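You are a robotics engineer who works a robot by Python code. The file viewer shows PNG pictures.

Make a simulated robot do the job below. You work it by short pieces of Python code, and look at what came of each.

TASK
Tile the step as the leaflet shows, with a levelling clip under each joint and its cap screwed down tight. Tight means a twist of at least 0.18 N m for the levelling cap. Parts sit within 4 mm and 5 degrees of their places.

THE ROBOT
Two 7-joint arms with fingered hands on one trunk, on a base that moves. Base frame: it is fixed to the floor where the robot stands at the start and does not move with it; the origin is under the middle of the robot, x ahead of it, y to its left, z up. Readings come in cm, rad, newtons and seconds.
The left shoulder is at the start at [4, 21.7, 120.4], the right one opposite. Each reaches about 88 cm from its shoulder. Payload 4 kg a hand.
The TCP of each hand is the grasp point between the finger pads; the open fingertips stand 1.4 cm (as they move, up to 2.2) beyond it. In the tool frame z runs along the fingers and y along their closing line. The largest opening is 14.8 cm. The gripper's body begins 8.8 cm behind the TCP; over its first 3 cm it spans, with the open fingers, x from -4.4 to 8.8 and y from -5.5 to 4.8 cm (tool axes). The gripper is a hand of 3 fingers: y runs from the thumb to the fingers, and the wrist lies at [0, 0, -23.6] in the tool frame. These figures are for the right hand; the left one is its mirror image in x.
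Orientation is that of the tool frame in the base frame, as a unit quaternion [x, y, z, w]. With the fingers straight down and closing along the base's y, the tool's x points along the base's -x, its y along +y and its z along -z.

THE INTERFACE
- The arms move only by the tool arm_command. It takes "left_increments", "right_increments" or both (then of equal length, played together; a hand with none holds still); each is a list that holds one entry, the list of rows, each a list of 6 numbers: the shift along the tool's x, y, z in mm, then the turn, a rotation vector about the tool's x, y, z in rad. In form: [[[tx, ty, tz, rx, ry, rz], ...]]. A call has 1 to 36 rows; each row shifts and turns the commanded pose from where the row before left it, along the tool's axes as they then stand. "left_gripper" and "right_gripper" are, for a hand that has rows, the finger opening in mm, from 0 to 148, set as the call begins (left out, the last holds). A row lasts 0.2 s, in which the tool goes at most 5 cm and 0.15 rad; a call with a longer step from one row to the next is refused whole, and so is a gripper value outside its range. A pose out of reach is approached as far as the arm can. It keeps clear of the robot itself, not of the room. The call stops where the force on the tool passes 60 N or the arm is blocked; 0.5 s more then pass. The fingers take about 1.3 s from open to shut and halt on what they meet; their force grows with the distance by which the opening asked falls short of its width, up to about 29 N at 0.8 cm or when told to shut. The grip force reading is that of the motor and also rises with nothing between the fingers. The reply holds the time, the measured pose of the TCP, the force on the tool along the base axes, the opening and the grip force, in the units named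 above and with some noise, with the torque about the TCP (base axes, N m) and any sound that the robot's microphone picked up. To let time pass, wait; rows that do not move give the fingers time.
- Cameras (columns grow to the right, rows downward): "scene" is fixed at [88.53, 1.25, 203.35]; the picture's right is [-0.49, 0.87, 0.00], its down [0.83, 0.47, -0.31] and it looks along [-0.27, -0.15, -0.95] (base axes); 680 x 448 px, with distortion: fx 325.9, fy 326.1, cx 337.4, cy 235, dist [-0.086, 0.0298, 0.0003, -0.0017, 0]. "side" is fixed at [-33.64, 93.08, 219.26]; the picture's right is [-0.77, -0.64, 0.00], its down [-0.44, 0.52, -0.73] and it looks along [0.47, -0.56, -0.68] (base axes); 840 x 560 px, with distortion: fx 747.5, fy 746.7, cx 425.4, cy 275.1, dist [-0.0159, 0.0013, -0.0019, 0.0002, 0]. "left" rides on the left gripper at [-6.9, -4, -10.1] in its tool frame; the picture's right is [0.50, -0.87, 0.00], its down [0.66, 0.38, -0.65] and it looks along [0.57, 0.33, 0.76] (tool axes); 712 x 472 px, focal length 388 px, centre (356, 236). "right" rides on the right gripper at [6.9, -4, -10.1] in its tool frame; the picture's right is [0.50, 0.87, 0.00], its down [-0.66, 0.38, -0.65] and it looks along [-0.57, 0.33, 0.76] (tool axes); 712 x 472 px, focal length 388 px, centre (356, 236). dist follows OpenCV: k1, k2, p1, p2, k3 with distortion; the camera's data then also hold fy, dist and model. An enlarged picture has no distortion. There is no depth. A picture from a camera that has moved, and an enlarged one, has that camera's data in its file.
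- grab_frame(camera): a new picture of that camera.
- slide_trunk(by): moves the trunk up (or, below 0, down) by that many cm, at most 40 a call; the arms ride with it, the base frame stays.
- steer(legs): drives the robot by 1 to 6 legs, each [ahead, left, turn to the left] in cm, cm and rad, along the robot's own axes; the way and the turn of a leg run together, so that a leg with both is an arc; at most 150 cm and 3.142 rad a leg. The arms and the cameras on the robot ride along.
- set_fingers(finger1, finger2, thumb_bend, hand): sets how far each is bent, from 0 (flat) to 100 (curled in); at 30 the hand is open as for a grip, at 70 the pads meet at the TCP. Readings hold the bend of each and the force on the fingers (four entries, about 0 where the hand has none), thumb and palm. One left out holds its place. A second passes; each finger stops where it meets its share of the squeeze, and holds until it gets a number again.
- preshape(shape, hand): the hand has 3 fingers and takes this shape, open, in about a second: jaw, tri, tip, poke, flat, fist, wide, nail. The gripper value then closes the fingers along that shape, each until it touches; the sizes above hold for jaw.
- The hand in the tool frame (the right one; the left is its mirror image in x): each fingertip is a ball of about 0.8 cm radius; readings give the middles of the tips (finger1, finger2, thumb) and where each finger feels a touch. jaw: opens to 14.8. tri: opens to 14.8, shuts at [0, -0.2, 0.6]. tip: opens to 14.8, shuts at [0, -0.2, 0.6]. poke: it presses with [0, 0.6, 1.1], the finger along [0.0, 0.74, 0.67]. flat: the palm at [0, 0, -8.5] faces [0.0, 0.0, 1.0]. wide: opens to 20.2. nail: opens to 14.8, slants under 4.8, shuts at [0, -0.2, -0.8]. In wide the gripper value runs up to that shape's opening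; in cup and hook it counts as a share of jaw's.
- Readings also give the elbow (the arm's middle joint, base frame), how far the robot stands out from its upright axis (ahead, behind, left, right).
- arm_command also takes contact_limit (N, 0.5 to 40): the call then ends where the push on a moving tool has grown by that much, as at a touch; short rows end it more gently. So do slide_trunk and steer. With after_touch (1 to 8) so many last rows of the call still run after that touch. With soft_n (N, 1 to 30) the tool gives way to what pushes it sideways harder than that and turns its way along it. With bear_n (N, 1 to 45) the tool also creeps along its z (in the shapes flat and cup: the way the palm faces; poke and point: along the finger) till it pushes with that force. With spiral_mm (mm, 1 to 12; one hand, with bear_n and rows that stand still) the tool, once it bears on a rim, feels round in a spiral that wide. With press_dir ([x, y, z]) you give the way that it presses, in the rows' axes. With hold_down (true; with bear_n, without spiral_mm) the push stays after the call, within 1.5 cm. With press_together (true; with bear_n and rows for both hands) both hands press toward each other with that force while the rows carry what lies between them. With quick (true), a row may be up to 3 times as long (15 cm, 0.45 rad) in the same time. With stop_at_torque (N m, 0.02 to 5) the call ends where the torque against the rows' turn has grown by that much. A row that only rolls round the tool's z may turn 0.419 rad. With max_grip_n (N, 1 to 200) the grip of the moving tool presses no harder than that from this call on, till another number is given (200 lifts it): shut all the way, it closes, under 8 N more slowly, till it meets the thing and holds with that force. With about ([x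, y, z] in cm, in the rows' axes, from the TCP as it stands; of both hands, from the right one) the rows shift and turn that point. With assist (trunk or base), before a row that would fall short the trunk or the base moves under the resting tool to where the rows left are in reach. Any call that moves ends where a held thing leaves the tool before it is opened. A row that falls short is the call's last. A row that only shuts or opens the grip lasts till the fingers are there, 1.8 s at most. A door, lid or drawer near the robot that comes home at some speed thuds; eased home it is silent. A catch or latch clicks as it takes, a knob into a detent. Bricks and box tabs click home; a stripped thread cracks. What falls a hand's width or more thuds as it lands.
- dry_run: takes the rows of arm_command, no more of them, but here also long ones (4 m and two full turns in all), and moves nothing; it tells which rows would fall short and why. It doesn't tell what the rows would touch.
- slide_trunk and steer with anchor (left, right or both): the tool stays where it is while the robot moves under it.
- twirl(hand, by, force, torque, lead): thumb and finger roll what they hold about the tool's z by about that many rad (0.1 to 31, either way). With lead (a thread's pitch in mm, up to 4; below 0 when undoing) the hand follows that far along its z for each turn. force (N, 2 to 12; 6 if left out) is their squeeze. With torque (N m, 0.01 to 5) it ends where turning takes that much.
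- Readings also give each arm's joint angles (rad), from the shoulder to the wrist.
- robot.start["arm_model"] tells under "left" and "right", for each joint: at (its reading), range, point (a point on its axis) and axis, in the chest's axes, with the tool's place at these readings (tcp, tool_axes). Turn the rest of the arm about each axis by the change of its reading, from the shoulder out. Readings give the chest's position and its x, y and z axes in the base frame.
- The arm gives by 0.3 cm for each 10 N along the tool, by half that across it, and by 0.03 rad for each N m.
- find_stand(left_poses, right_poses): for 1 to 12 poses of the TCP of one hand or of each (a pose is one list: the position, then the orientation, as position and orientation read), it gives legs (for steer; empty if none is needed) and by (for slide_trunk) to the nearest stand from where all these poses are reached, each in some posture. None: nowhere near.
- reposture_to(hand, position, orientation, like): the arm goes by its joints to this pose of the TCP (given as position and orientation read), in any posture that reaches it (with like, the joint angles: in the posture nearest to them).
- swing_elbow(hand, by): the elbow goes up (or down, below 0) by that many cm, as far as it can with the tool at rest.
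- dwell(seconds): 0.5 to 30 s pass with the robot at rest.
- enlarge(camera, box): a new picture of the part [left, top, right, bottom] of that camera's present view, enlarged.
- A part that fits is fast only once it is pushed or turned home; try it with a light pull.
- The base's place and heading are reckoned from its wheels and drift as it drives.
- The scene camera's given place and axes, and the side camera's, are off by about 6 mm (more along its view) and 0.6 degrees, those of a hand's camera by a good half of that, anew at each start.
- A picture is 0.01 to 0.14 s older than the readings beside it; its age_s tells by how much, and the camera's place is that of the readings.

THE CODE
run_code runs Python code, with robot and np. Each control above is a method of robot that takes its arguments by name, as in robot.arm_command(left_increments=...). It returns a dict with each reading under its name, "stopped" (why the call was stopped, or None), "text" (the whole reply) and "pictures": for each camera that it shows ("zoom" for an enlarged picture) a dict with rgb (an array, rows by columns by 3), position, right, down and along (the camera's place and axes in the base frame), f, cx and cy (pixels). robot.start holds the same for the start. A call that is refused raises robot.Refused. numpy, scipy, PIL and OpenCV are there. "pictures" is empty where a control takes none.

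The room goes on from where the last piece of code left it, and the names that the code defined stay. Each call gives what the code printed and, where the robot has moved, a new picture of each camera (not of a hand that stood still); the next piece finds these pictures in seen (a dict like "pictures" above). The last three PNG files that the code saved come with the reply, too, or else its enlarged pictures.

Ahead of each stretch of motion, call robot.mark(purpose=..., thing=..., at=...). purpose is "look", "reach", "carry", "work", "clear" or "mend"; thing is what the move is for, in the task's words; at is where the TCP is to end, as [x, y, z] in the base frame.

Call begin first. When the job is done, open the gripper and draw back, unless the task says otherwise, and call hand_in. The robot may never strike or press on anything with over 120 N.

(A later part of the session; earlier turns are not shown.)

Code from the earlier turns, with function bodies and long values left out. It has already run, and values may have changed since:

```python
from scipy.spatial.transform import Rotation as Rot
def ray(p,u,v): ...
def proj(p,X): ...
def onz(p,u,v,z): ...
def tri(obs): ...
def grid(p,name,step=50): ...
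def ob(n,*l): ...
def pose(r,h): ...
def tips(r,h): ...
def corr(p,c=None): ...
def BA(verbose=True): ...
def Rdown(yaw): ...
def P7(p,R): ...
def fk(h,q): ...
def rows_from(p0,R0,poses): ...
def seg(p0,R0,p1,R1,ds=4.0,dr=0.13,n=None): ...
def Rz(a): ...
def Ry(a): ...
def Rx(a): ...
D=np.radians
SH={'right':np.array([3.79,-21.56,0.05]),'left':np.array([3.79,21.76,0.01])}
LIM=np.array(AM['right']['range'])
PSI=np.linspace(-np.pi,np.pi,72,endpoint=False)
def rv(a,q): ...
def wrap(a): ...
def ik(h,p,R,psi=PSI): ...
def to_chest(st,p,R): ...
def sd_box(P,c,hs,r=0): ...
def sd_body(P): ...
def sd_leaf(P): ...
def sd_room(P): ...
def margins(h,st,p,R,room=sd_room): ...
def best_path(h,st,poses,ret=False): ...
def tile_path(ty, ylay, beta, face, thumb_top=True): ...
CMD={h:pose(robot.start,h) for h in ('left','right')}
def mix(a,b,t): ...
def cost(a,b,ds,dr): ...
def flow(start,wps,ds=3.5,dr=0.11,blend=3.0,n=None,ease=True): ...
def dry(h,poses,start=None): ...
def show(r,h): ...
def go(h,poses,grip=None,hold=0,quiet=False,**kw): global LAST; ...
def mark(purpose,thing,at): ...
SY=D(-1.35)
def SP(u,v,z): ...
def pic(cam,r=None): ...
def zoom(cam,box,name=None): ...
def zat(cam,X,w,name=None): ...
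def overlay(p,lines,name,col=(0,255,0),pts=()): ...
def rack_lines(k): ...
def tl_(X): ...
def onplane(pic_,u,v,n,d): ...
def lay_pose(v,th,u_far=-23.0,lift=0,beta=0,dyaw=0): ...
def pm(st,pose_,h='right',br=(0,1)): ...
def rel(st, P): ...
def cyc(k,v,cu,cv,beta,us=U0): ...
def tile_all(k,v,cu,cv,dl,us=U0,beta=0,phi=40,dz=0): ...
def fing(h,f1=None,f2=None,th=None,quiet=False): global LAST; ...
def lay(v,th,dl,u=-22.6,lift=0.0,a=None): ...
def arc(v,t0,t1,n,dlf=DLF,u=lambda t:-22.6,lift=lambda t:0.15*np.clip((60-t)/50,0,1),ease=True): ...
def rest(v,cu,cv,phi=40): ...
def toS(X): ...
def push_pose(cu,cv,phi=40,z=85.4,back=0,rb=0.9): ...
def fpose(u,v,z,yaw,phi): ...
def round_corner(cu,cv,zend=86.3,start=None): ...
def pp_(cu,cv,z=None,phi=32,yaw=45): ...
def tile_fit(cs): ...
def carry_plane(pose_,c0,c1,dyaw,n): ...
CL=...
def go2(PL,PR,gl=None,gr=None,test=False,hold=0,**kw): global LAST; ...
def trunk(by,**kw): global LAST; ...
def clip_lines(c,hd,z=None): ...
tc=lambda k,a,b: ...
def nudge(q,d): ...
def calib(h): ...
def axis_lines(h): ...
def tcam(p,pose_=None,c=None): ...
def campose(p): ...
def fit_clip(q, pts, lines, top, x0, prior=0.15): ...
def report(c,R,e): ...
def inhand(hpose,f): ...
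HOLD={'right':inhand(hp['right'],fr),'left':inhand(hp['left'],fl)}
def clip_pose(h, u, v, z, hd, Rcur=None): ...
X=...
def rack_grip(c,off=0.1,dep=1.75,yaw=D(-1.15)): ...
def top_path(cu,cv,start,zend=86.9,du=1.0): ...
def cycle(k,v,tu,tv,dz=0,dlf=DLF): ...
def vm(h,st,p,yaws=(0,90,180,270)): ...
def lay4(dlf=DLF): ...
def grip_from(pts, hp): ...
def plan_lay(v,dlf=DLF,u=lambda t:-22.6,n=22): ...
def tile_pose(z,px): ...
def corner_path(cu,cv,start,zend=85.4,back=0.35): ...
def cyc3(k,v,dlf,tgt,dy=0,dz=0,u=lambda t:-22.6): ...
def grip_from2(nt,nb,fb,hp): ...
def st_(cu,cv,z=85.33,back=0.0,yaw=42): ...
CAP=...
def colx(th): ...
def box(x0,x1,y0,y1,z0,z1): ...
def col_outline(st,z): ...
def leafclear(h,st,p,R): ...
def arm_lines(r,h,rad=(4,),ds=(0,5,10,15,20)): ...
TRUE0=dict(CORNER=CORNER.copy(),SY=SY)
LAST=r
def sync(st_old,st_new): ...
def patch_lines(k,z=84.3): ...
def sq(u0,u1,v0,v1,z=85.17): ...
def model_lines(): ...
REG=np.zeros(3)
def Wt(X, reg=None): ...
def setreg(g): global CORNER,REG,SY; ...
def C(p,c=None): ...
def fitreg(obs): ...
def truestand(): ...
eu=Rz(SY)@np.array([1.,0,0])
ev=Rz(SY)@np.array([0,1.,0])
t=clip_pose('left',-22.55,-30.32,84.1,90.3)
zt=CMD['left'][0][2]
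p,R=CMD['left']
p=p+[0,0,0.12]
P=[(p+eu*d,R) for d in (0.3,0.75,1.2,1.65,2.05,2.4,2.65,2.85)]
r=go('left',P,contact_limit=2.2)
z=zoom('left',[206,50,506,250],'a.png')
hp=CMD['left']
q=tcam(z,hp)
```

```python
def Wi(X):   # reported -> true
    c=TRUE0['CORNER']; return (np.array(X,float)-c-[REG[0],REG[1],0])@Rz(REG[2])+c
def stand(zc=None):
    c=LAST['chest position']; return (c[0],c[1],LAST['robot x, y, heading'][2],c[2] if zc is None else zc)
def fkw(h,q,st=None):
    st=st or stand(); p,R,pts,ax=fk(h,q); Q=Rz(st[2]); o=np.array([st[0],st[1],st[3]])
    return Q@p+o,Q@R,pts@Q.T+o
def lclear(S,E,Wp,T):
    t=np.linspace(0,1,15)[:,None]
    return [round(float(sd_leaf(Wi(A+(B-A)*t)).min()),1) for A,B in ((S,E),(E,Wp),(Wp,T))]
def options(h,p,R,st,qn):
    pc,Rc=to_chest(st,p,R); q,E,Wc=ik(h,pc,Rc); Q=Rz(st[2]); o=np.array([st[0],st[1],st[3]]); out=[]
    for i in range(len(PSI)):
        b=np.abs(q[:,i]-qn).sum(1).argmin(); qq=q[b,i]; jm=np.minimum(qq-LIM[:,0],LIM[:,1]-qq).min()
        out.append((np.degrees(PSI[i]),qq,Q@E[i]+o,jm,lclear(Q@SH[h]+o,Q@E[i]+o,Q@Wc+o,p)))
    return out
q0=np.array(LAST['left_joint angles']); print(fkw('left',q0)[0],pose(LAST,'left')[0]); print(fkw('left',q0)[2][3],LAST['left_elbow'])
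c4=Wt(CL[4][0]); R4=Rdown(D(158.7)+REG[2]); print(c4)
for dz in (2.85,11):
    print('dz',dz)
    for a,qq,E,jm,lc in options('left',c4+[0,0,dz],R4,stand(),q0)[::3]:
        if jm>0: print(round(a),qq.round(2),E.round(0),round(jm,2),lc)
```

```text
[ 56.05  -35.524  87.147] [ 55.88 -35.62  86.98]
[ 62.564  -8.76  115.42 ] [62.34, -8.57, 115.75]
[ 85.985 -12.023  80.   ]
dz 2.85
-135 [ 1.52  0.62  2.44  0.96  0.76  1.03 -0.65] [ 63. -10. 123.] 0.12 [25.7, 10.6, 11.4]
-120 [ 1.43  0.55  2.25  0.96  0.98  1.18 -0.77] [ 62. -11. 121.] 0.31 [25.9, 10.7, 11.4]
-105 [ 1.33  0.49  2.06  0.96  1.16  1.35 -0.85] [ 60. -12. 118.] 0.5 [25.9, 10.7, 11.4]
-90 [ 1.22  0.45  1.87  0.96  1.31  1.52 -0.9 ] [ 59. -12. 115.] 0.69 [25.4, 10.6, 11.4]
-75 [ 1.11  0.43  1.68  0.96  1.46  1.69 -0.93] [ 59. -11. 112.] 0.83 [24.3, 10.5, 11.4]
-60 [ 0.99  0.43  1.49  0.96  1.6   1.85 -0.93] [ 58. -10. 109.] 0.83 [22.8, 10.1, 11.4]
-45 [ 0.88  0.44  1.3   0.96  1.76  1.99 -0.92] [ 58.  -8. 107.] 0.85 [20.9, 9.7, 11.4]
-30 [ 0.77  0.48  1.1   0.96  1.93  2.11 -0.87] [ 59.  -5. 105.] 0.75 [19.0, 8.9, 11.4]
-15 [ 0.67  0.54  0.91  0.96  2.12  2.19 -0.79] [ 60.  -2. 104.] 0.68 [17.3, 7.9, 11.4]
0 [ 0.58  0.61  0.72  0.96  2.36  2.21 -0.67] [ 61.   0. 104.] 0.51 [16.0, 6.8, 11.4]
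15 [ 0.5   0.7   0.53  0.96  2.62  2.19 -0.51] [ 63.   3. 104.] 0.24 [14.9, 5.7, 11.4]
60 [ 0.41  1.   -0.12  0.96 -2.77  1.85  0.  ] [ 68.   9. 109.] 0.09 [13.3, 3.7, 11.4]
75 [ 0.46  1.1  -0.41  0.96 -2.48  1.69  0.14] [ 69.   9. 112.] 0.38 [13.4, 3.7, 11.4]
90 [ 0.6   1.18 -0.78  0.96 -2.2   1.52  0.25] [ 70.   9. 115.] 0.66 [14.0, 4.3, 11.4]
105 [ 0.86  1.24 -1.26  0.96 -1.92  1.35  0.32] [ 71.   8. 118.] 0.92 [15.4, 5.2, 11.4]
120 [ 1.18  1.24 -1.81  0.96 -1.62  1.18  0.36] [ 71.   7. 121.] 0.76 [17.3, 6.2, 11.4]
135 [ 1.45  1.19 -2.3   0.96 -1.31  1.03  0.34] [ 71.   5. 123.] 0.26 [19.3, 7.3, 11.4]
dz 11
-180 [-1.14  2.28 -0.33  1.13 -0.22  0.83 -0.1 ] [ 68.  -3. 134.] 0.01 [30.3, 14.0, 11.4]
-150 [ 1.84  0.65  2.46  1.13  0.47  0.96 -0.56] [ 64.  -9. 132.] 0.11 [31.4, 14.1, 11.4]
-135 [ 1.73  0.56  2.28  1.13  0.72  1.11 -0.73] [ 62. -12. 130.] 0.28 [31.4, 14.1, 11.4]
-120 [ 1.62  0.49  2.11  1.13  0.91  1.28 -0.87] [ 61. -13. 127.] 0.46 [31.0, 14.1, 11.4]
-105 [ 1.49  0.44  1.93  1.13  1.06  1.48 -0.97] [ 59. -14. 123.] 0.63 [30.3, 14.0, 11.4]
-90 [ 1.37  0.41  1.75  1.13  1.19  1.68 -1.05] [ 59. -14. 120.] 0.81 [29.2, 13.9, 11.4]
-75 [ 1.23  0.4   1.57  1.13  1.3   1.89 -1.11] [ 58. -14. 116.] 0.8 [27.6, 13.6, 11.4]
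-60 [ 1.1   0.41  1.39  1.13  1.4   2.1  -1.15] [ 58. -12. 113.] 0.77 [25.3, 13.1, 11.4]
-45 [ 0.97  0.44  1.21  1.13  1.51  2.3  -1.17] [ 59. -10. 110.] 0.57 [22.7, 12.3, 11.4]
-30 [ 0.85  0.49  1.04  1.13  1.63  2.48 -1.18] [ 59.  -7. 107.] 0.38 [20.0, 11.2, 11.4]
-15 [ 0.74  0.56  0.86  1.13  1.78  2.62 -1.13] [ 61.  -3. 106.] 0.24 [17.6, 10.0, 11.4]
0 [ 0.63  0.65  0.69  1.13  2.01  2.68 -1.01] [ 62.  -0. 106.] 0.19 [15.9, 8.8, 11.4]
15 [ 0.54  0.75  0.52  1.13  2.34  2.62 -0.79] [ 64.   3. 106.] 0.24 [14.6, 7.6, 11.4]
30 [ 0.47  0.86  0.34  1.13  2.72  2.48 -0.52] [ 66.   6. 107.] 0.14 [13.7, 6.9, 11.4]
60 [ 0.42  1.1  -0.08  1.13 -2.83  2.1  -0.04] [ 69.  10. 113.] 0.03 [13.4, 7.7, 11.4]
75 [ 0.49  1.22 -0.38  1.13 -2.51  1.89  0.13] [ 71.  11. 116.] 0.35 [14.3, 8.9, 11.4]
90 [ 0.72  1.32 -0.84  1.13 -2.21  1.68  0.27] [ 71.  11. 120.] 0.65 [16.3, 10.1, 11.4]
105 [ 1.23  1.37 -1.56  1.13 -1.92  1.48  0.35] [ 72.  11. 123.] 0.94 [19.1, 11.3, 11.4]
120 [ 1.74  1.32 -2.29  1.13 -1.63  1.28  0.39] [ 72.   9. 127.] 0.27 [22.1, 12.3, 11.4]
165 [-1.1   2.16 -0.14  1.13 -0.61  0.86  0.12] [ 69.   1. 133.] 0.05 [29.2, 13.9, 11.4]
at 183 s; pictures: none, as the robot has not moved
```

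```python
def pick(h,p,R,st,qn,psi):
    o=options(h,p,R,st,qn); return min(o,key=lambda x:abs(wrap(D(x[0]-psi))))
p,R=CMD['left']; lift=(p+[0,0,6.5]-eu*0.3+[1.5,1,0],R)
qa=pick('left',*lift,stand(),q0,85)[1]
hov=(c4+[0,0,11.5],R4)
for psi in (110,115):
    qb=pick('left',*hov,stand(),qa,psi)[1]; print(qa.round(2),qb.round(2))
    for t in np.linspace(0,1,9):
        T,Rt,pts=fkw('left',qa+(qb-qa)*t); print(T.round(1),'tilt',np.degrees(np.arccos(-Rt[2,2])).round(1),'E',pts[3].round(0),lclear(pts[0],pts[3],T-23.57*Rt[:,2],T))
```

```text
[ 1.28  0.81 -1.39  1.39 -2.33  1.82  0.35] [ 1.46  1.36 -1.87  1.14 -1.82  1.42  0.37]
code119:10: RuntimeWarning: invalid value encountered in arccos
  T,Rt,pts=fkw('left',qa+(qb-qa)*t); print(T.round(1),'tilt',np.degrees(np.arccos(-Rt[2,2])).round(1),'E',pts[3].round(0),lclear(pts[0],pts[3],T-23.57*Rt[:,2],T))
[ 57.2 -34.7  93.5] tilt nan E [ 65.  -8. 119.] [22.0, 22.0, 36.1]
[ 61.4 -32.9  93.1] tilt 0.8 E [ 66.  -6. 120.] [21.0, 21.0, 33.0]
[ 65.4 -30.8  92.7] tilt 1.4 E [ 67.  -4. 121.] [20.3, 20.3, 30.0]
[ 69.3 -28.4  92.4] tilt 1.8 E [ 69.  -2. 122.] [19.9, 19.7, 27.1]
[ 73.1 -25.7  92.2] tilt 1.9 E [ 70.   0. 123.] [19.9, 18.6, 24.2]
[ 76.7 -22.7  92. ] tilt 1.7 E [ 71.   3. 123.] [19.9, 17.2, 21.3]
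[ 80.  -19.4  91.9] tilt 1.3 E [ 71.   5. 124.] [20.0, 15.5, 18.2]
[ 83.1 -15.9  91.7] tilt 0.7 E [ 72.   8. 124.] [20.2, 13.6, 14.7]
[ 86.  -12.1  91.5] tilt nan E [ 72.  10. 125.] [20.4, 12.1, 11.4]
[ 1.28  0.81 -1.39  1.39 -2.33  1.82  0.35] [ 1.64  1.35 -2.11  1.14 -1.72  1.35  0.38]
[ 57.2 -34.7  93.5] tilt nan E [ 65.  -8. 119.] [22.0, 22.0, 36.1]
[ 61.4 -33.   93.3] tilt 1.1 E [ 66.  -6. 121.] [21.3, 21.3, 33.1]
[ 65.5 -30.9  93.1] tilt 2.0 E [ 67.  -4. 122.] [20.9, 20.9, 30.2]
[ 69.5 -28.5  93. ] tilt 2.5 E [ 69.  -2. 123.] [20.8, 20.6, 27.2]
[ 73.3 -25.8  92.8] tilt 2.6 E [ 70.  -0. 124.] [21.0, 19.7, 24.3]
[ 76.9 -22.8  92.7] tilt 2.3 E [ 70.   2. 125.] [21.1, 18.3, 21.4]
[ 80.3 -19.5  92.4] tilt 1.7 E [ 71.   5. 125.] [21.3, 16.4, 18.3]
[ 83.3 -15.9  92.1] tilt 0.9 E [ 72.   7. 126.] [21.4, 14.4, 14.7]
[ 86.  -12.1  91.5] tilt nan E [ 72.  10. 126.] [21.4, 12.4, 11.4]
at 183 s; pictures: none, as the robot has not moved
```

```python
def repost(h,P,like):
    global LAST
    r=robot.reposture_to(hand=h,position=[float(x) for x in P[0]],orientation=[float(x) for x in Rot.from_matrix(P[1]).as_quat()],like=[float(x) for x in like]); LAST=r; CMD[h]=P; show(r,h); return r
p,R=CMD['left']
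mark('clear','levelling clip',lift[0])
r=go('left',[(p-eu*0.2+[0,0,0.25],R),(p-eu*0.25+[0,0,1.6],R),(p-eu*0.1+[0.3,.2,4.2],R),lift],grip=28,quiet=True); print(r['stopped'])
zc=zoom('left',[206,30,506,230]); overlay(zc,model_lines(),'a.png'); zc_hp=CMD['left']
mark('reach','levelling clip',c4+[0,0,2.85]); r=repost('left',hov,qb)
z=zat('left',c4+[0,0,1],200); overlay(z,clip_lines(c4,CL[4][1]+np.degrees(REG[2])),'b.png')
z3=zat('scene',SP(-20,-25,85),90,'c.png')
```

```text
None
left t 185.9 stop: None 
 pos [ 86.05 -11.9   91.62] err [0.065 0.123 0.12 ] rot err deg [ 0.122  0.225 -0.066] 
 F [-0.8, -0.1, 1.0] M [-0.02, -0.01, -0.01] gap 2.72 grip 0.1 ff [0.0, 0.0, 0.0, 0.0, 0.1, 0.0] 
 tips [[-1.87, 1.08, 0.62], [1.88, 1.17, 0.62], [-0.04, -2.22, 0.67]] q [1.513, 1.36, -1.957, 1.129, -1.775, 1.384, 0.372] elbow [71.82, 9.99, 125.79] chest [13.66, 12.88, 127.24]
at 186 s; pictures: scene, left, side, a.png, b.png, c.png
```

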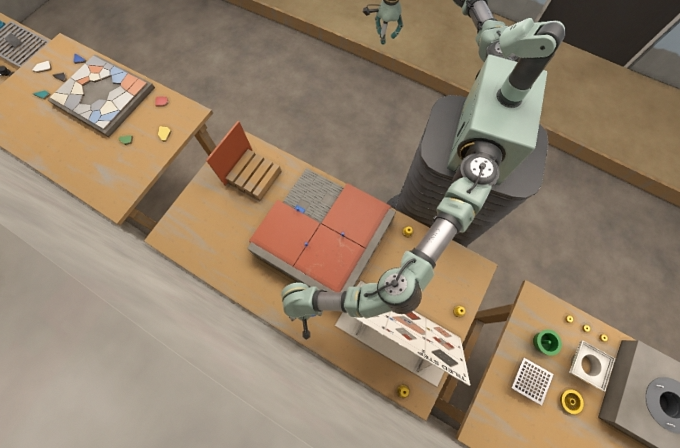

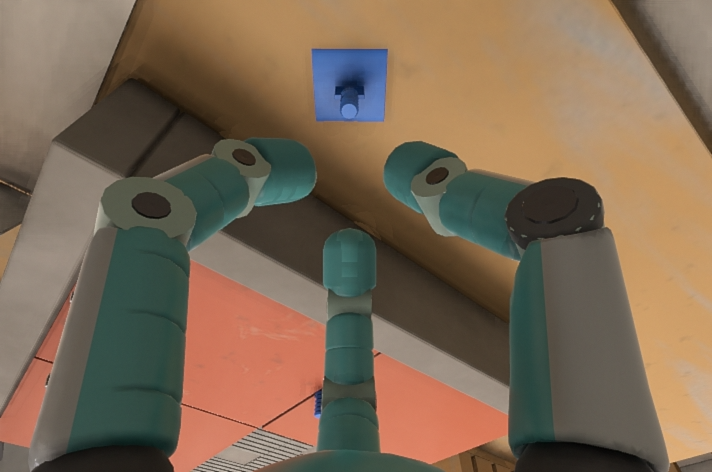

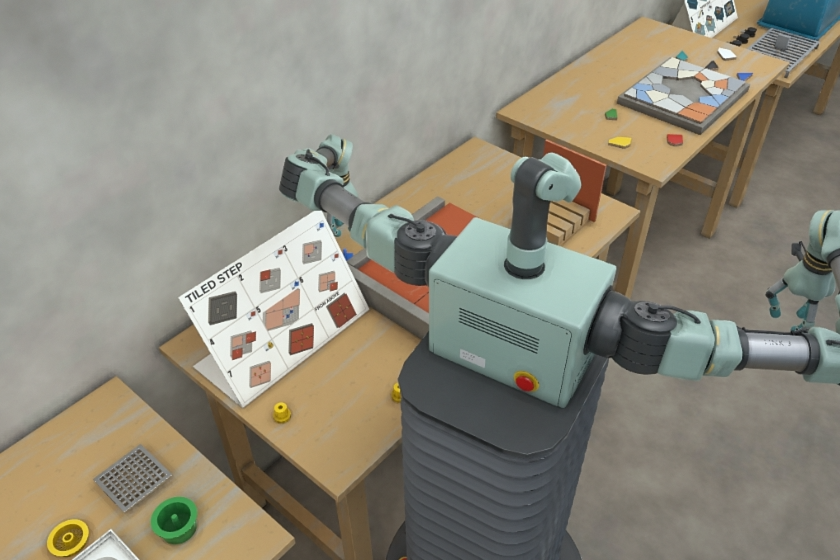

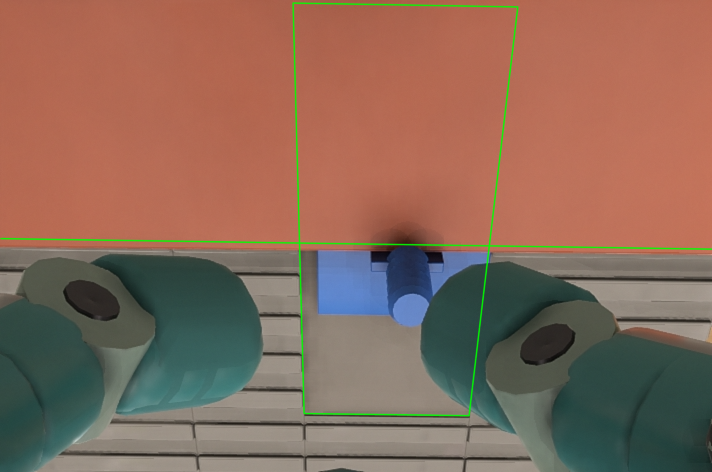

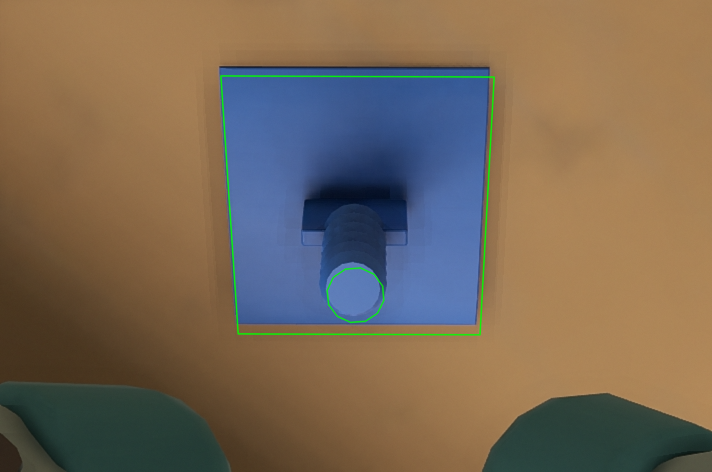

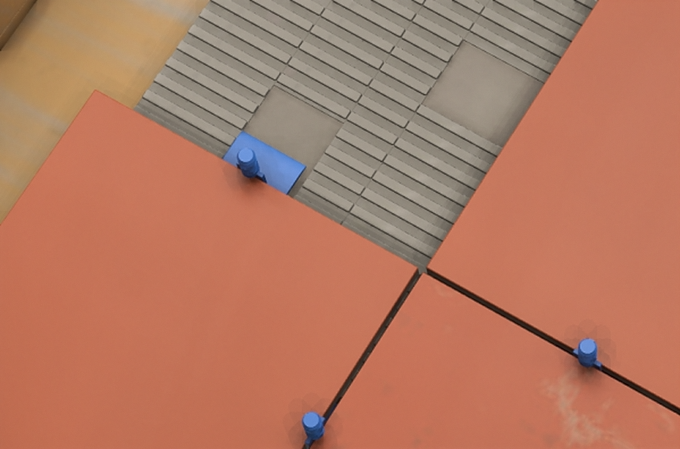

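```python
def room_now(r,h='left'):
    p,R=pose(r,h); st=stand(); S=Rz(st[2])@SH[h]+[st[0],st[1],st[3]]; return lclear(S,np.array(r[h+'_elbow']),p-23.57*R[:,2],p)
hp=CMD['left']; q=tcam(z,hp)
f=fit_clip(q,{'b':(220,68.5),'a':(489,69),'c':(236,323),'d':(476,324)},[],(354,290),(c4,Rz(D(130.1))),prior=0.01); report(*f)
hd=np.arctan2(f[1][1,0],f[1][0,0]); Rl=Rdown(hd+D(30)); g=np.array([f[0][0],f[0][1],82.8])+Rl@np.array([-0.02,0.25,0]); print(g-hp[0])
mark('reach','levelling clip',g)
r=go('left',flow(CMD['left'],[(g+[0,0,3.6],Rl)],ds=2.4),quiet=True); print(r['left_joint angles'],r['left_elbow'],room_now(r))
if room_now(r)[1]>7.0:
    r=go('left',[(g+[0,0,d],Rl) for d in (2.4,1.2,0.4,0)],contact_limit=4); print(room_now(r))
    z=zoom('left',[206,50,506,250],'a.png')
```

```text
foot centre [ 86.089 -11.926  80.129] heading 130.0 tilt [-0.465 -0.609] top [ 86.063 -11.959  83.249] res 1.4
[-0.124  0.201 -8.7  ]
[1.351, 1.3, -1.941, 1.052, -1.648, 1.225, 0.382] [71.52, 8.42, 123.27] [19.3, 8.6, 11.2]
left t 189.3 stop: None 
 pos [ 85.98 -11.7   82.86] err [0.119 0.122 0.06 ] rot err deg [0.122 0.225 0.051] 
 F [-0.6, -0.5, -0.6] M [-0.02, -0.01, -0.01] gap 2.72 grip 0.0 ff [0.1, 0.1, 0.1, 0.1, 0.0, 0.0] 
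 tips [[-1.87, 1.08, 0.62], [1.88, 1.17, 0.62], [-0.04, -2.22, 0.67]] q [1.23, 1.241, -1.918, 0.96, -1.55, 1.136, 0.354] elbow [71.02, 6.71, 121.45] chest [13.66, 12.92, 127.23]
  left joints allow a turn about the tool's z of : [3.316, -2.618]
[18.1, 6.4, 11.1]
at 189 s; pictures: scene, left, side, a.png
```

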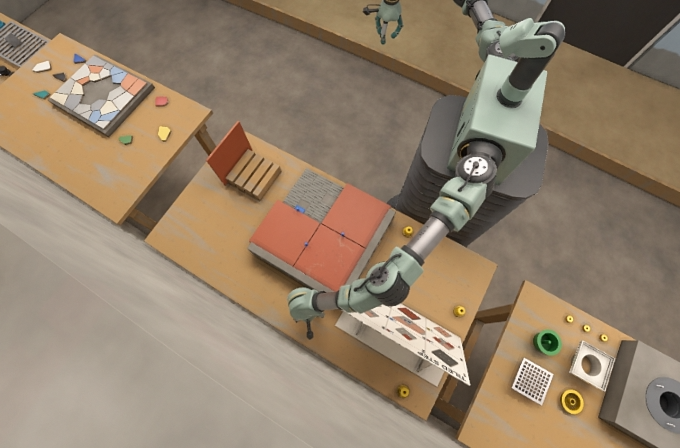

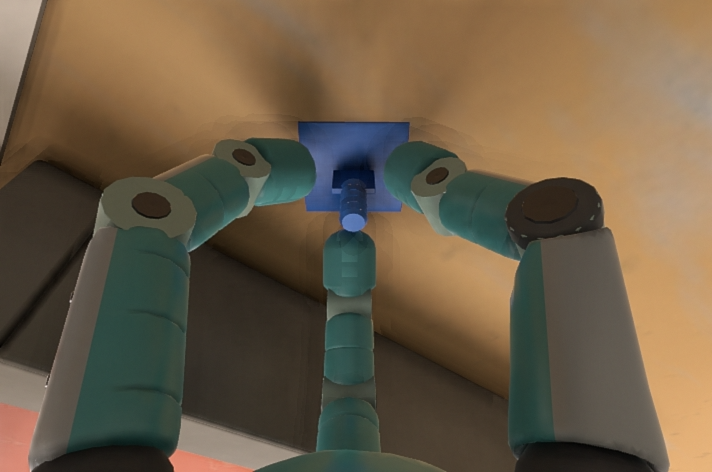

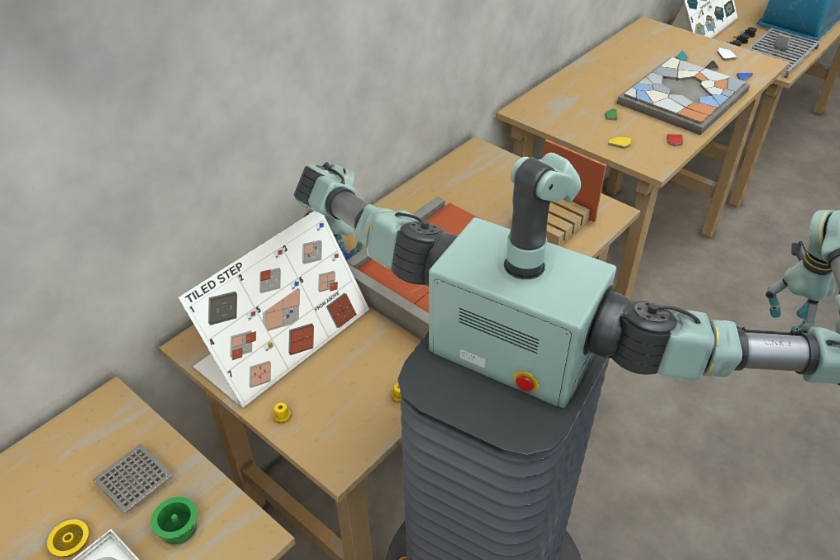

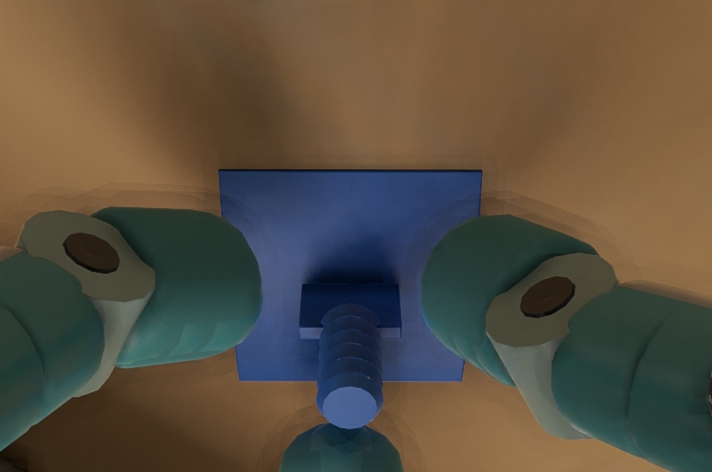

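```python
r=go('left',[],grip=0,hold=3,max_grip_n=8,quiet=True); print(r['left_finger_gap'],r['left_finger forces'],r['left_fingertips'])
z=zoom('left',[206,50,506,250],'a.png')
hv=clip_pose('left',-30.4,-22.5,85.2,180); print(hv[0],np.degrees(np.arctan2(hv[1][1,1],hv[1][0,1])))
p,R=CMD['left']; Rm2=Rdown(D(205))
P=flow(CMD['left'],[(p+[0,0,5],R,1.0),(p+[-1.0,-1,10.5],R,3.0),(np.r_[(hv[0]+[2.5,0,0])[:2],92.8],Rm2,2.5),(hv[0]+[0,0,2.0],hv[1],1.0),hv],ds=3.8,dr=0.12)
print(len(P),dry('left',P)); print([(toS(x[0]).round(1).tolist()) for x in P])
```

```text
0.33 [7.4, 7.5, 0.0, 0.0, 7.2, 0.1] [[-0.86, 0.48, 0.54], [1.02, 0.57, 0.64], [0.01, -0.76, 0.61]]
[ 45.141 -28.345  87.923] -149.16287810461338
16 every row is in reach
[[10.0, -6.2, 84.9], [9.9, -6.3, 88.6], [8.9, -7.1, 92.2], [5.7, -8.6, 93.3], [2.2, -10.0, 93.2], [-1.3, -11.5, 93.2], [-4.8, -12.9, 93.1], [-8.3, -14.4, 93.1], [-11.8, -15.8, 93.0], [-15.3, -17.3, 93.0], [-18.7, -18.7, 92.9], [-22.2, -20.2, 92.9], [-25.7, -21.6, 92.8], [-29.1, -22.6, 91.7], [-30.7, -22.7, 89.4], [-30.7, -22.7, 87.9]]
at 192 s; pictures: scene, left, side, a.png
```

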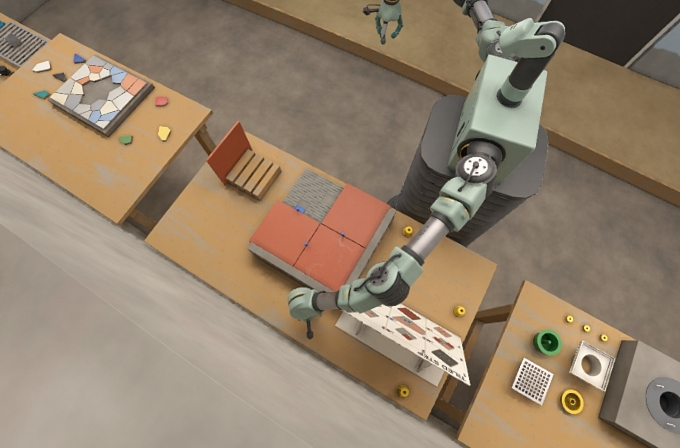

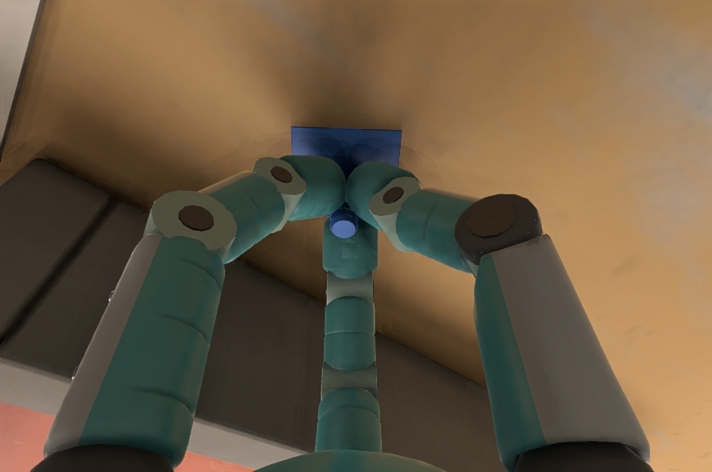

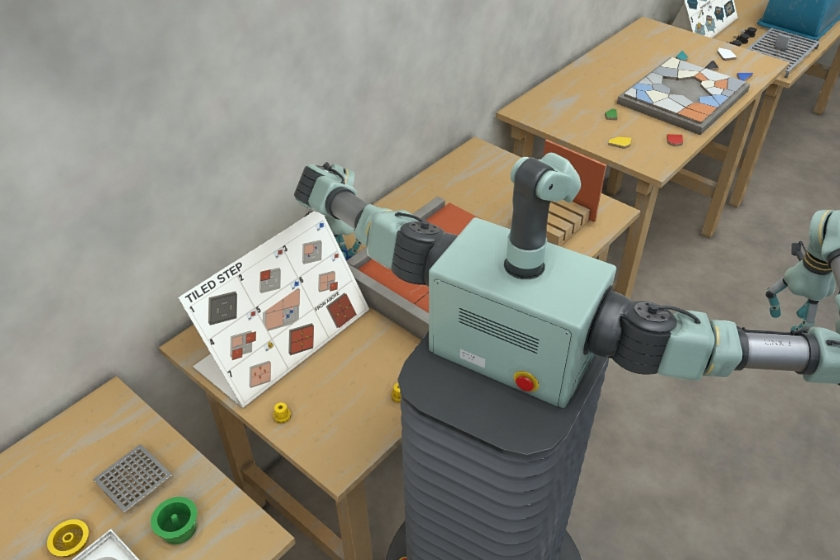

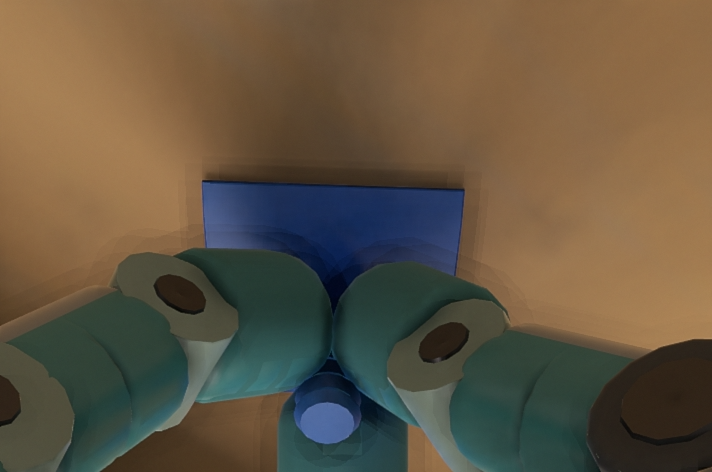

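```python
hp=CMD['left']; q=tcam(z,hp)
f=fit_clip(q,{'b':(203,182),'a':(464,190)},[('b','c',206,246),('a','d',456,274)],(326,422),(hp[0]-[0,0,2.8],Rz(D(130)))); report(*f)
HOLD['left']=inhand(hp,f); print(HOLD['left'][0])
hv=clip_pose('left',-30.4,-22.5,85.1,180)
p,R=CMD['left']
P=flow(CMD['left'],[(p+[0,0,5],R,1.0),(p+[-1.0,-1,10.5],R,3.0),(np.r_[(hv[0]+[2.5,0,0])[:2],92.8],Rm2,2.5),(hv[0]+[0,0,2.0],hv[1],1.0),hv],ds=3.8,dr=0.12)
mark('carry','levelling clip',hv[0]-[0,0,0.9]); r=go('left',P,hold=1)
z=zoom('left',[206,50,506,250],'a.png')
```

```text
foot centre [ 85.758 -11.819  80.101] heading 128.5 tilt [-2.059 -1.013] top [ 85.646 -11.874  83.218] res 1.7
[0.033 0.097 2.699]
left t 195.7 stop: None 
 pos [ 45.36 -28.02  87.8 ] err [-0.166  0.088  0.001] rot err deg [ 0.368  0.188 -0.114] 
 F [0.0, 0.1, -0.3] M [0.03, 0.01, 0.0] gap 0.37 grip 8.5 ff [7.1, 8.1, 0.1, 0.1, 6.2, 0.0] 
 tips [[-0.86, 0.48, 0.54], [0.99, 0.42, 0.54], [0.01, -0.76, 0.61]] q [1.356, 0.773, -1.787, 1.789, -2.239, 1.487, 2.566] elbow [63.82, -8.8, 121.07] chest [13.51, 12.84, 127.57]
  left_touch : [[-0.28, 0.4, 0.6], [0.55, 0.35, 0.57], [0.14, -0.23, 0.65]]
  left joints allow a turn about the tool's z of : [5.76, -0.873]
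at 196 s; pictures: scene, left, side, a.png
```

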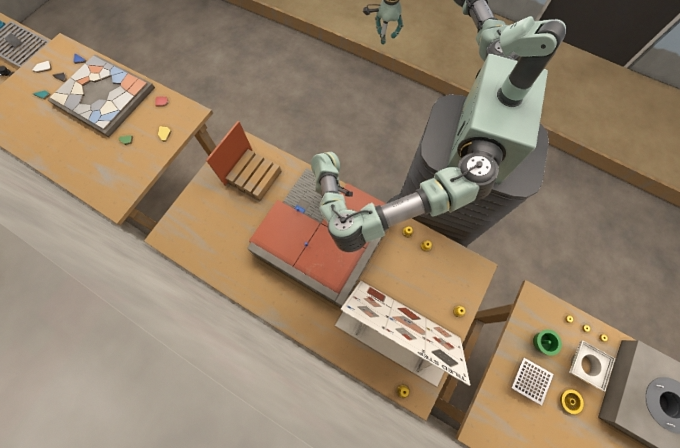

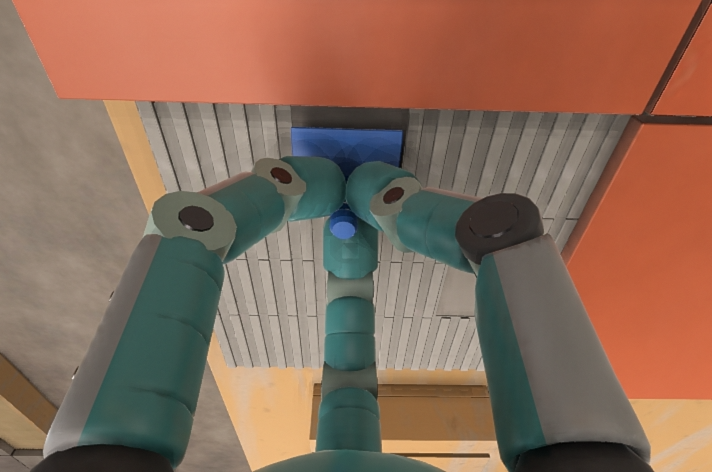

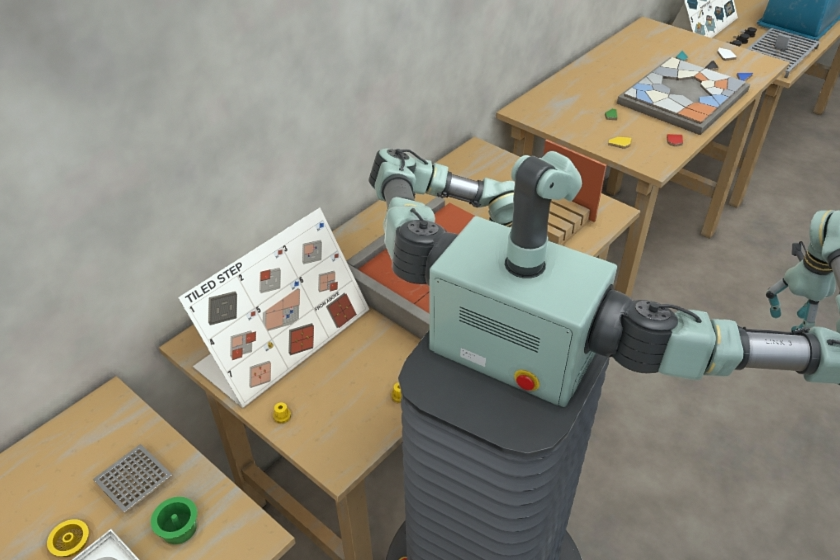

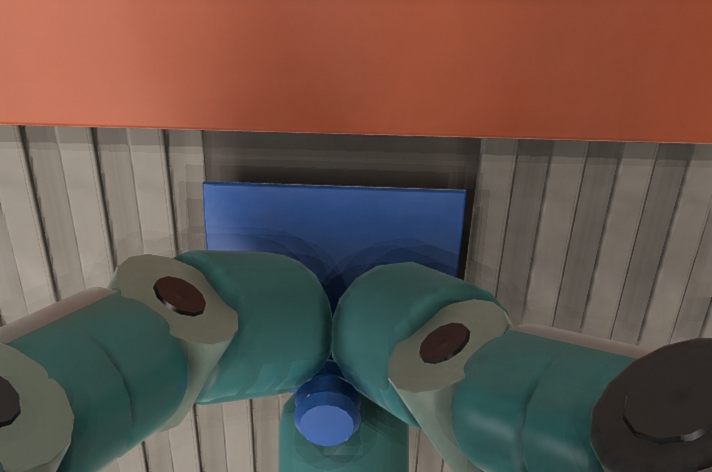

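```python
hp=CMD['left']; q=tcam(z,hp)
c0=hp[0]+hp[1]@HOLD['left'][0]; R0=hp[1]@HOLD['left'][1]
f=fit_clip(q,{'b':(204,183),'a':(465,190)},[('b','c',207,249),('a','d',457,274)],(325,424),(c0,R0)); report(*f)
HOLD['left']=inhand(hp,f); print('foot',toS(f[0]),'heading',np.degrees(np.arctan2(f[1][1,0],f[1][0,0])-SY))
print('patch sides',[toS(onz(q,u,v,84.36)).round(2) for u,v in ((201,132),(204,180),(482,139),(474,200),(465,277))])
print('tile edge',[toS(onz(q,u,v,85.17)).round(2) for u,v in ((0,124),(356,134),(712,143))])
pl=pic('left'); q2=tcam(pl,hp); print('tile corners',[toS(onz(q2,u,v,85.17)).round(2) for u,v in ((59,98),(640,114),(652,115),(642,124))])
```

```text
foot centre [ 45.482 -28.181  85.097] heading -179.5 tilt [-1.096 -3.093] top [ 45.422 -28.349  88.211] res 2.2
foot [-30.378 -22.494  85.097] heading -179.5882558723137
patch sides [array([-32.46, -20.11,  84.36]), array([-32.48, -20.89,  84.36]), array([-28.13, -20.09,  84.36]), array([-28.13, -21.11,  84.36]), array([-28.13, -22.55,  84.36])]
tile edge [array([-35.21, -19.73,  85.17]), array([-30.09, -19.73,  85.17]), array([-24.89, -19.72,  85.17])]
tile corners [array([-40.09, -19.71,  85.17]), array([-20.24, -19.7 ,  85.17]), array([-19.8 , -19.73,  85.17]), array([-19.98, -20.07,  85.17])]
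at 196 s; pictures: none, as the robot has not moved
```

```python
t=clip_pose('left',-30.30,-22.42,84.15,180.0)
mark('carry','levelling clip',t[0])
r=go('left',[(t[0]+[0,0,dz],t[1]) for dz in (0.6,0.32,0.12,0.0)],contact_limit=2)
p,R=CMD['left']; p=p+[0,0,0.1]+R@np.array([0,0.15,0])
r=go('left',[(p,R)],grip=12,hold=1,quiet=True); print(r['left_finger_gap'],r['left_fingertips'])
z=zoom('left',[206,50,506,250],'a.png')
```

```text
left t 197.4 stop: stopped in row 4 (left hand): the force on the tool changed by as much as was asked; the commanded pose now lies on the row's line, as far along as the tool got 
 pos [ 45.69 -28.11  86.93] err [ 0.086 -0.076  0.077] rot err deg [0.368 0.187 0.297] 
 F [-0.6, 0.4, 0.5] M [-0.06, 0.02, -0.01] gap 0.37 grip 7.5 ff [7.4, 8.5, 0.0, 0.0, 6.4, 0.0] 
 tips [[-0.86, 0.48, 0.54], [0.99, 0.42, 0.54], [-0.02, -0.72, 0.62]] q [1.337, 0.773, -1.787, 1.777, -2.246, 1.473, 2.566] elbow [63.86, -9.03, 120.61] chest [13.5, 12.84, 127.57]
  left_touch : [[-0.28, 0.37, 0.58], [0.52, 0.45, 0.63], [0.09, -0.2, 0.47]]
  left joints allow a turn about the tool's z of : [5.76, -0.873]
  stopped in row 4 (left hand) : the force on the tool changed by as much as was asked; the commanded pose now lies on the row's line, as far along as the tool got
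1.16 [[-1.28, 0.73, 0.6], [1.28, 0.71, 0.62], [-0.02, -1.29, 0.67]]
at 198 s; pictures: scene, left, side, a.png
```

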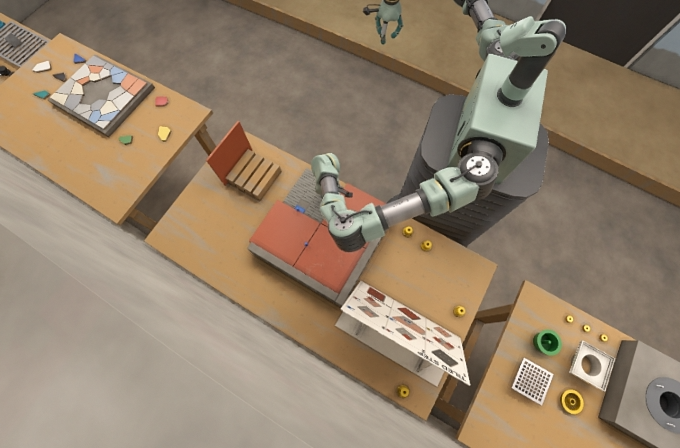

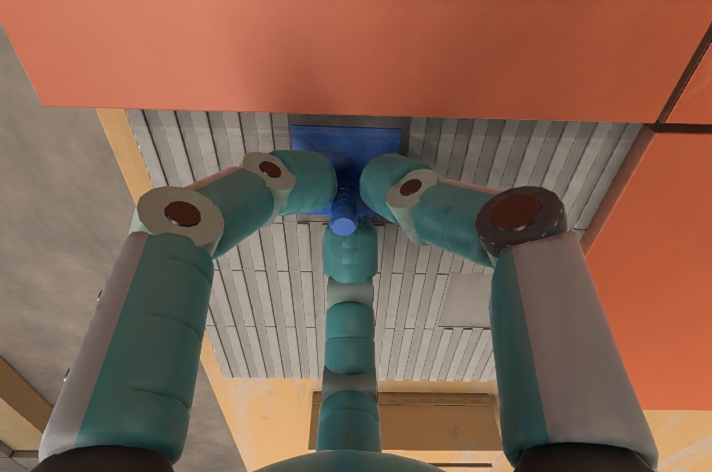

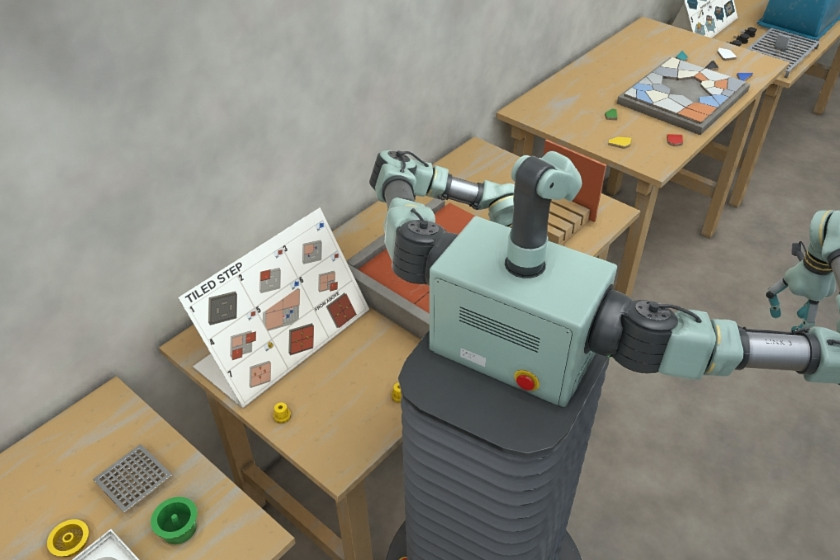

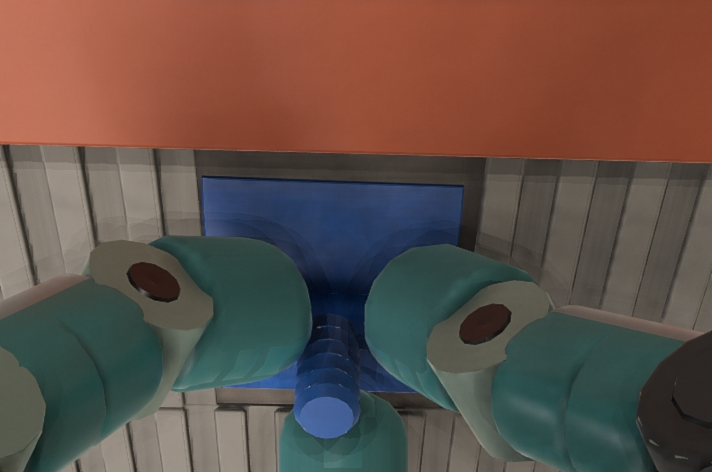

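```python
p,R=CMD['left']; q=tcam(z,CMD['left']); top=toS(onz(q,327,416,87.3)); edge=toS(onz(q,356,154,85.17)); tp=toS(p+R@np.array(r['left_fingertips'][1])); print(top,edge,tp)
L=(edge[1]-0.15)-top[1]+max(0,(top[1]-tp[1])-1.05); print('push',L)
mark('work','levelling clip',p+ev*L)
P=[(p+ev*d*L/2.85-eu*0.12,R) for d in (0.3,0.75,1.2,1.65,2.05,2.4,2.65,2.85)]
r=go('left',P,contact_limit=2.2); z=zoom('left',[206,50,506,250],'a.png')
```

```text
[-30.38  -22.724  87.3  ] [-30.053 -19.769  85.17 ] [-30.239 -23.96   86.4  ]
push 2.990907546107061
left t 200.8 stop: None 
 pos [ 45.37 -25.23  87.06] err [-0.069 -0.032  0.03 ] rot err deg [-0.056 -0.1   -0.   ] 
 F [0.7, -0.9, 0.2] M [0.0, 0.01, -0.01] gap 1.2 grip 0.2 ff [0.0, 1.1, 0.1, 0.0, 0.0, 0.0] 
 tips [[-1.28, 0.73, 0.6], [1.28, 0.71, 0.62], [-0.01, -1.42, 0.62]] q [1.325, 0.824, -1.792, 1.892, -2.299, 1.485, 2.632] elbow [64.88, -7.55, 120.4] chest [13.5, 12.83, 127.57]
  left_touch : [None, [0.53, 0.53, 0.66], None]
  left joints allow a turn about the tool's z of : [5.934, -0.873]
at 201 s; pictures: scene, left, side, a.png
```

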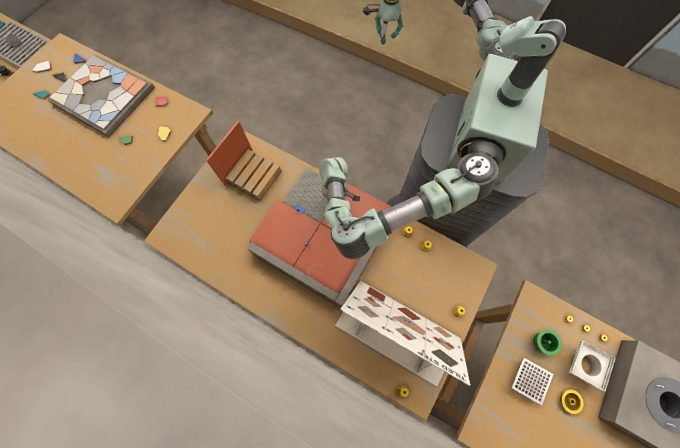

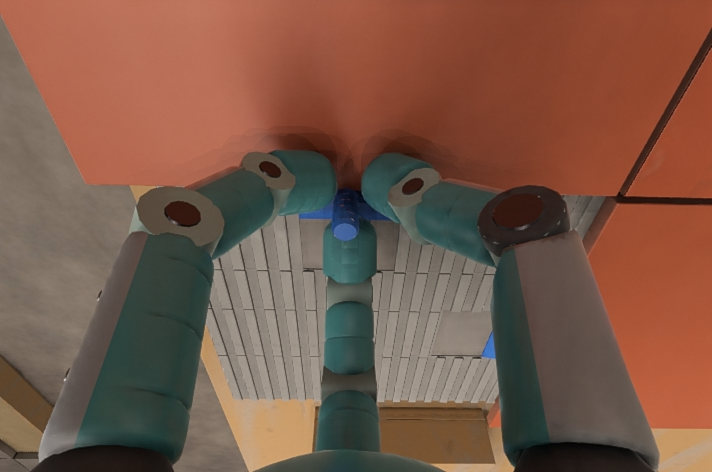

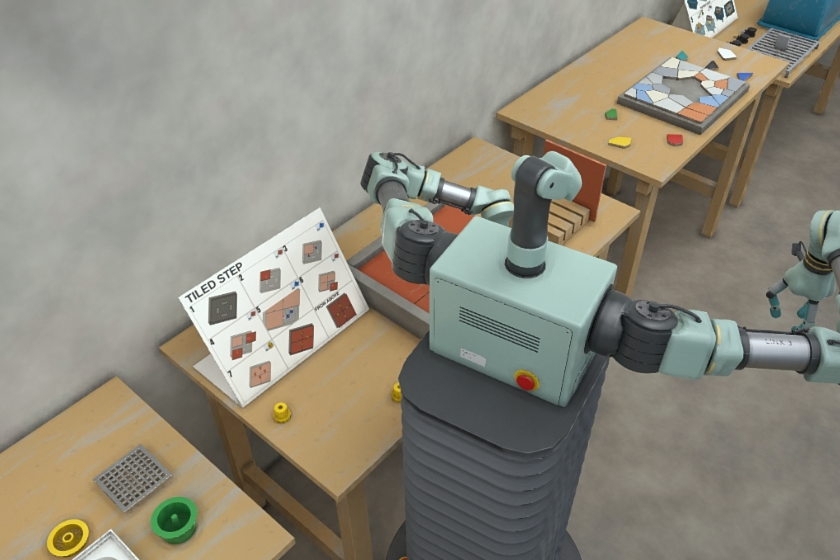

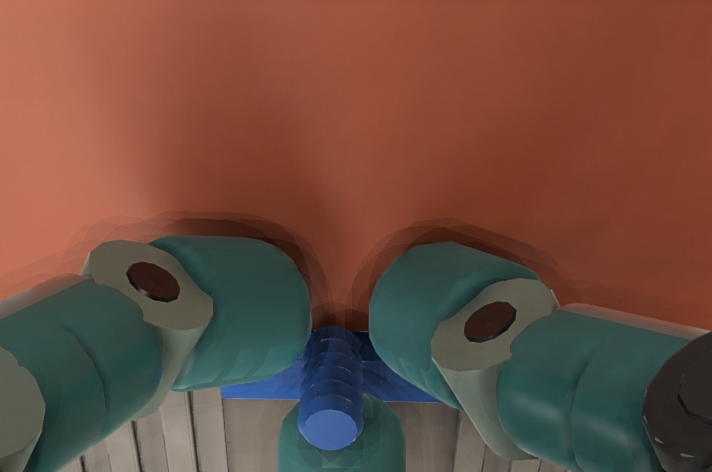

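```python
q=tcam(z,CMD['left']); print('top',toS(onz(q,331,429,87.3)),'edge',toS(onz(q,340,330,85.17)),toS(onz(q,700,338,85.17)),'foot rear',toS(onz(q,223,398,84.3)),toS(onz(q,440,402,84.3)))
zs=zat('scene',Wt([88,28,84]),80,'a.png'); zd=zat('side',Wt([80,36,88]),150,'b.png')
def circ(c,r,n=25): return [np.array(c)+[r*np.cos(t),r*np.sin(t),0] for t in np.linspace(0,2*np.pi,n)]
def cap_lines(c): c=np.array(c,float); return [circ(c+[0,0,3.32],1.3),circ(c+[0,0,3.32],0.47),circ(c+[0,0,0.3],1.85)]
overlay(zs,cap_lines(Wt(CAP['D'])),'a.png')
```

```text
top [-30.441 -19.973  87.3  ] edge [-30.348 -19.703  85.17 ] [-24.58  -19.691  85.17 ] foot rear [-32.448 -21.824  84.3  ] [-28.511 -21.803  84.3  ]
at 201 s; pictures: b.png, a.png
```

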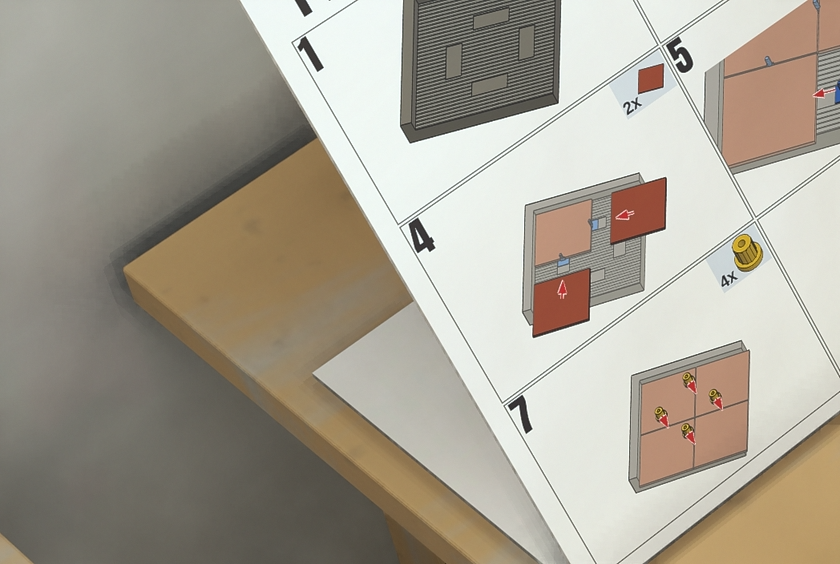

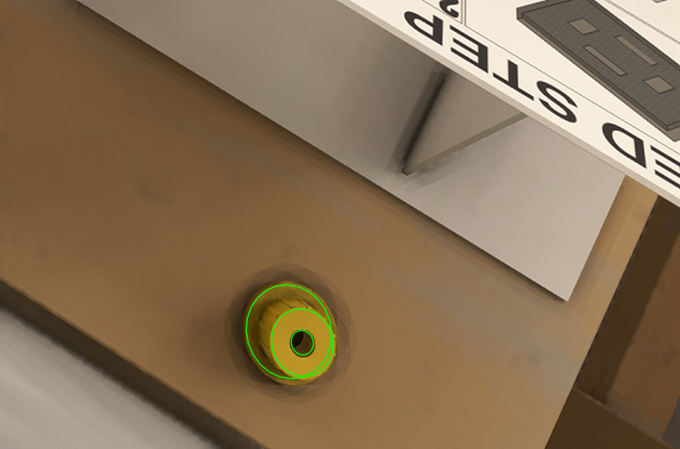

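```python
qs=C(zs); F0=onz(qs,407,173,80.2); o,d=ray(qs,525,118); n_=Rz(SY)@np.array([0,1.,0]); F1=o+d*((F0-o)@n_)/(d@n_); print('gusset',Wi(F0),Wi(F1))
pl=pic('left'); ql=tcam(pl)
o,d=ray(ql,182,213); nrm=np.array([-0.5,-0.866,0]); print('knuckle f1 (12mm)',(X:=o+d*((nrm*1.0-o)@nrm)/(d@nrm)),X@[-.866,.5,0])
o,d=ray(ql,150,203); print('knuckle f1 (28mm)',(X:=o+d*((nrm*1.0-o)@nrm)/(d@nrm)),X@[-.866,.5,0])
o,d=ray(ql,244,158); print('distal f1 (28mm)',(X:=o+d*((nrm*1.0-o)@nrm)/(d@nrm)),X@[-.866,.5,0])
```

```text
gusset [84.801 30.623 80.2  ] [81.078 30.711 93.309]
knuckle f1 (12mm) [-4.338  1.35  -3.823] 4.432091206271609
knuckle f1 (28mm) [-4.874  1.66  -3.893] 5.050829816539235
distal f1 (28mm) [-3.73   0.999 -0.926] 3.7299921747516516
at 201 s; pictures: none, as the robot has not moved
```

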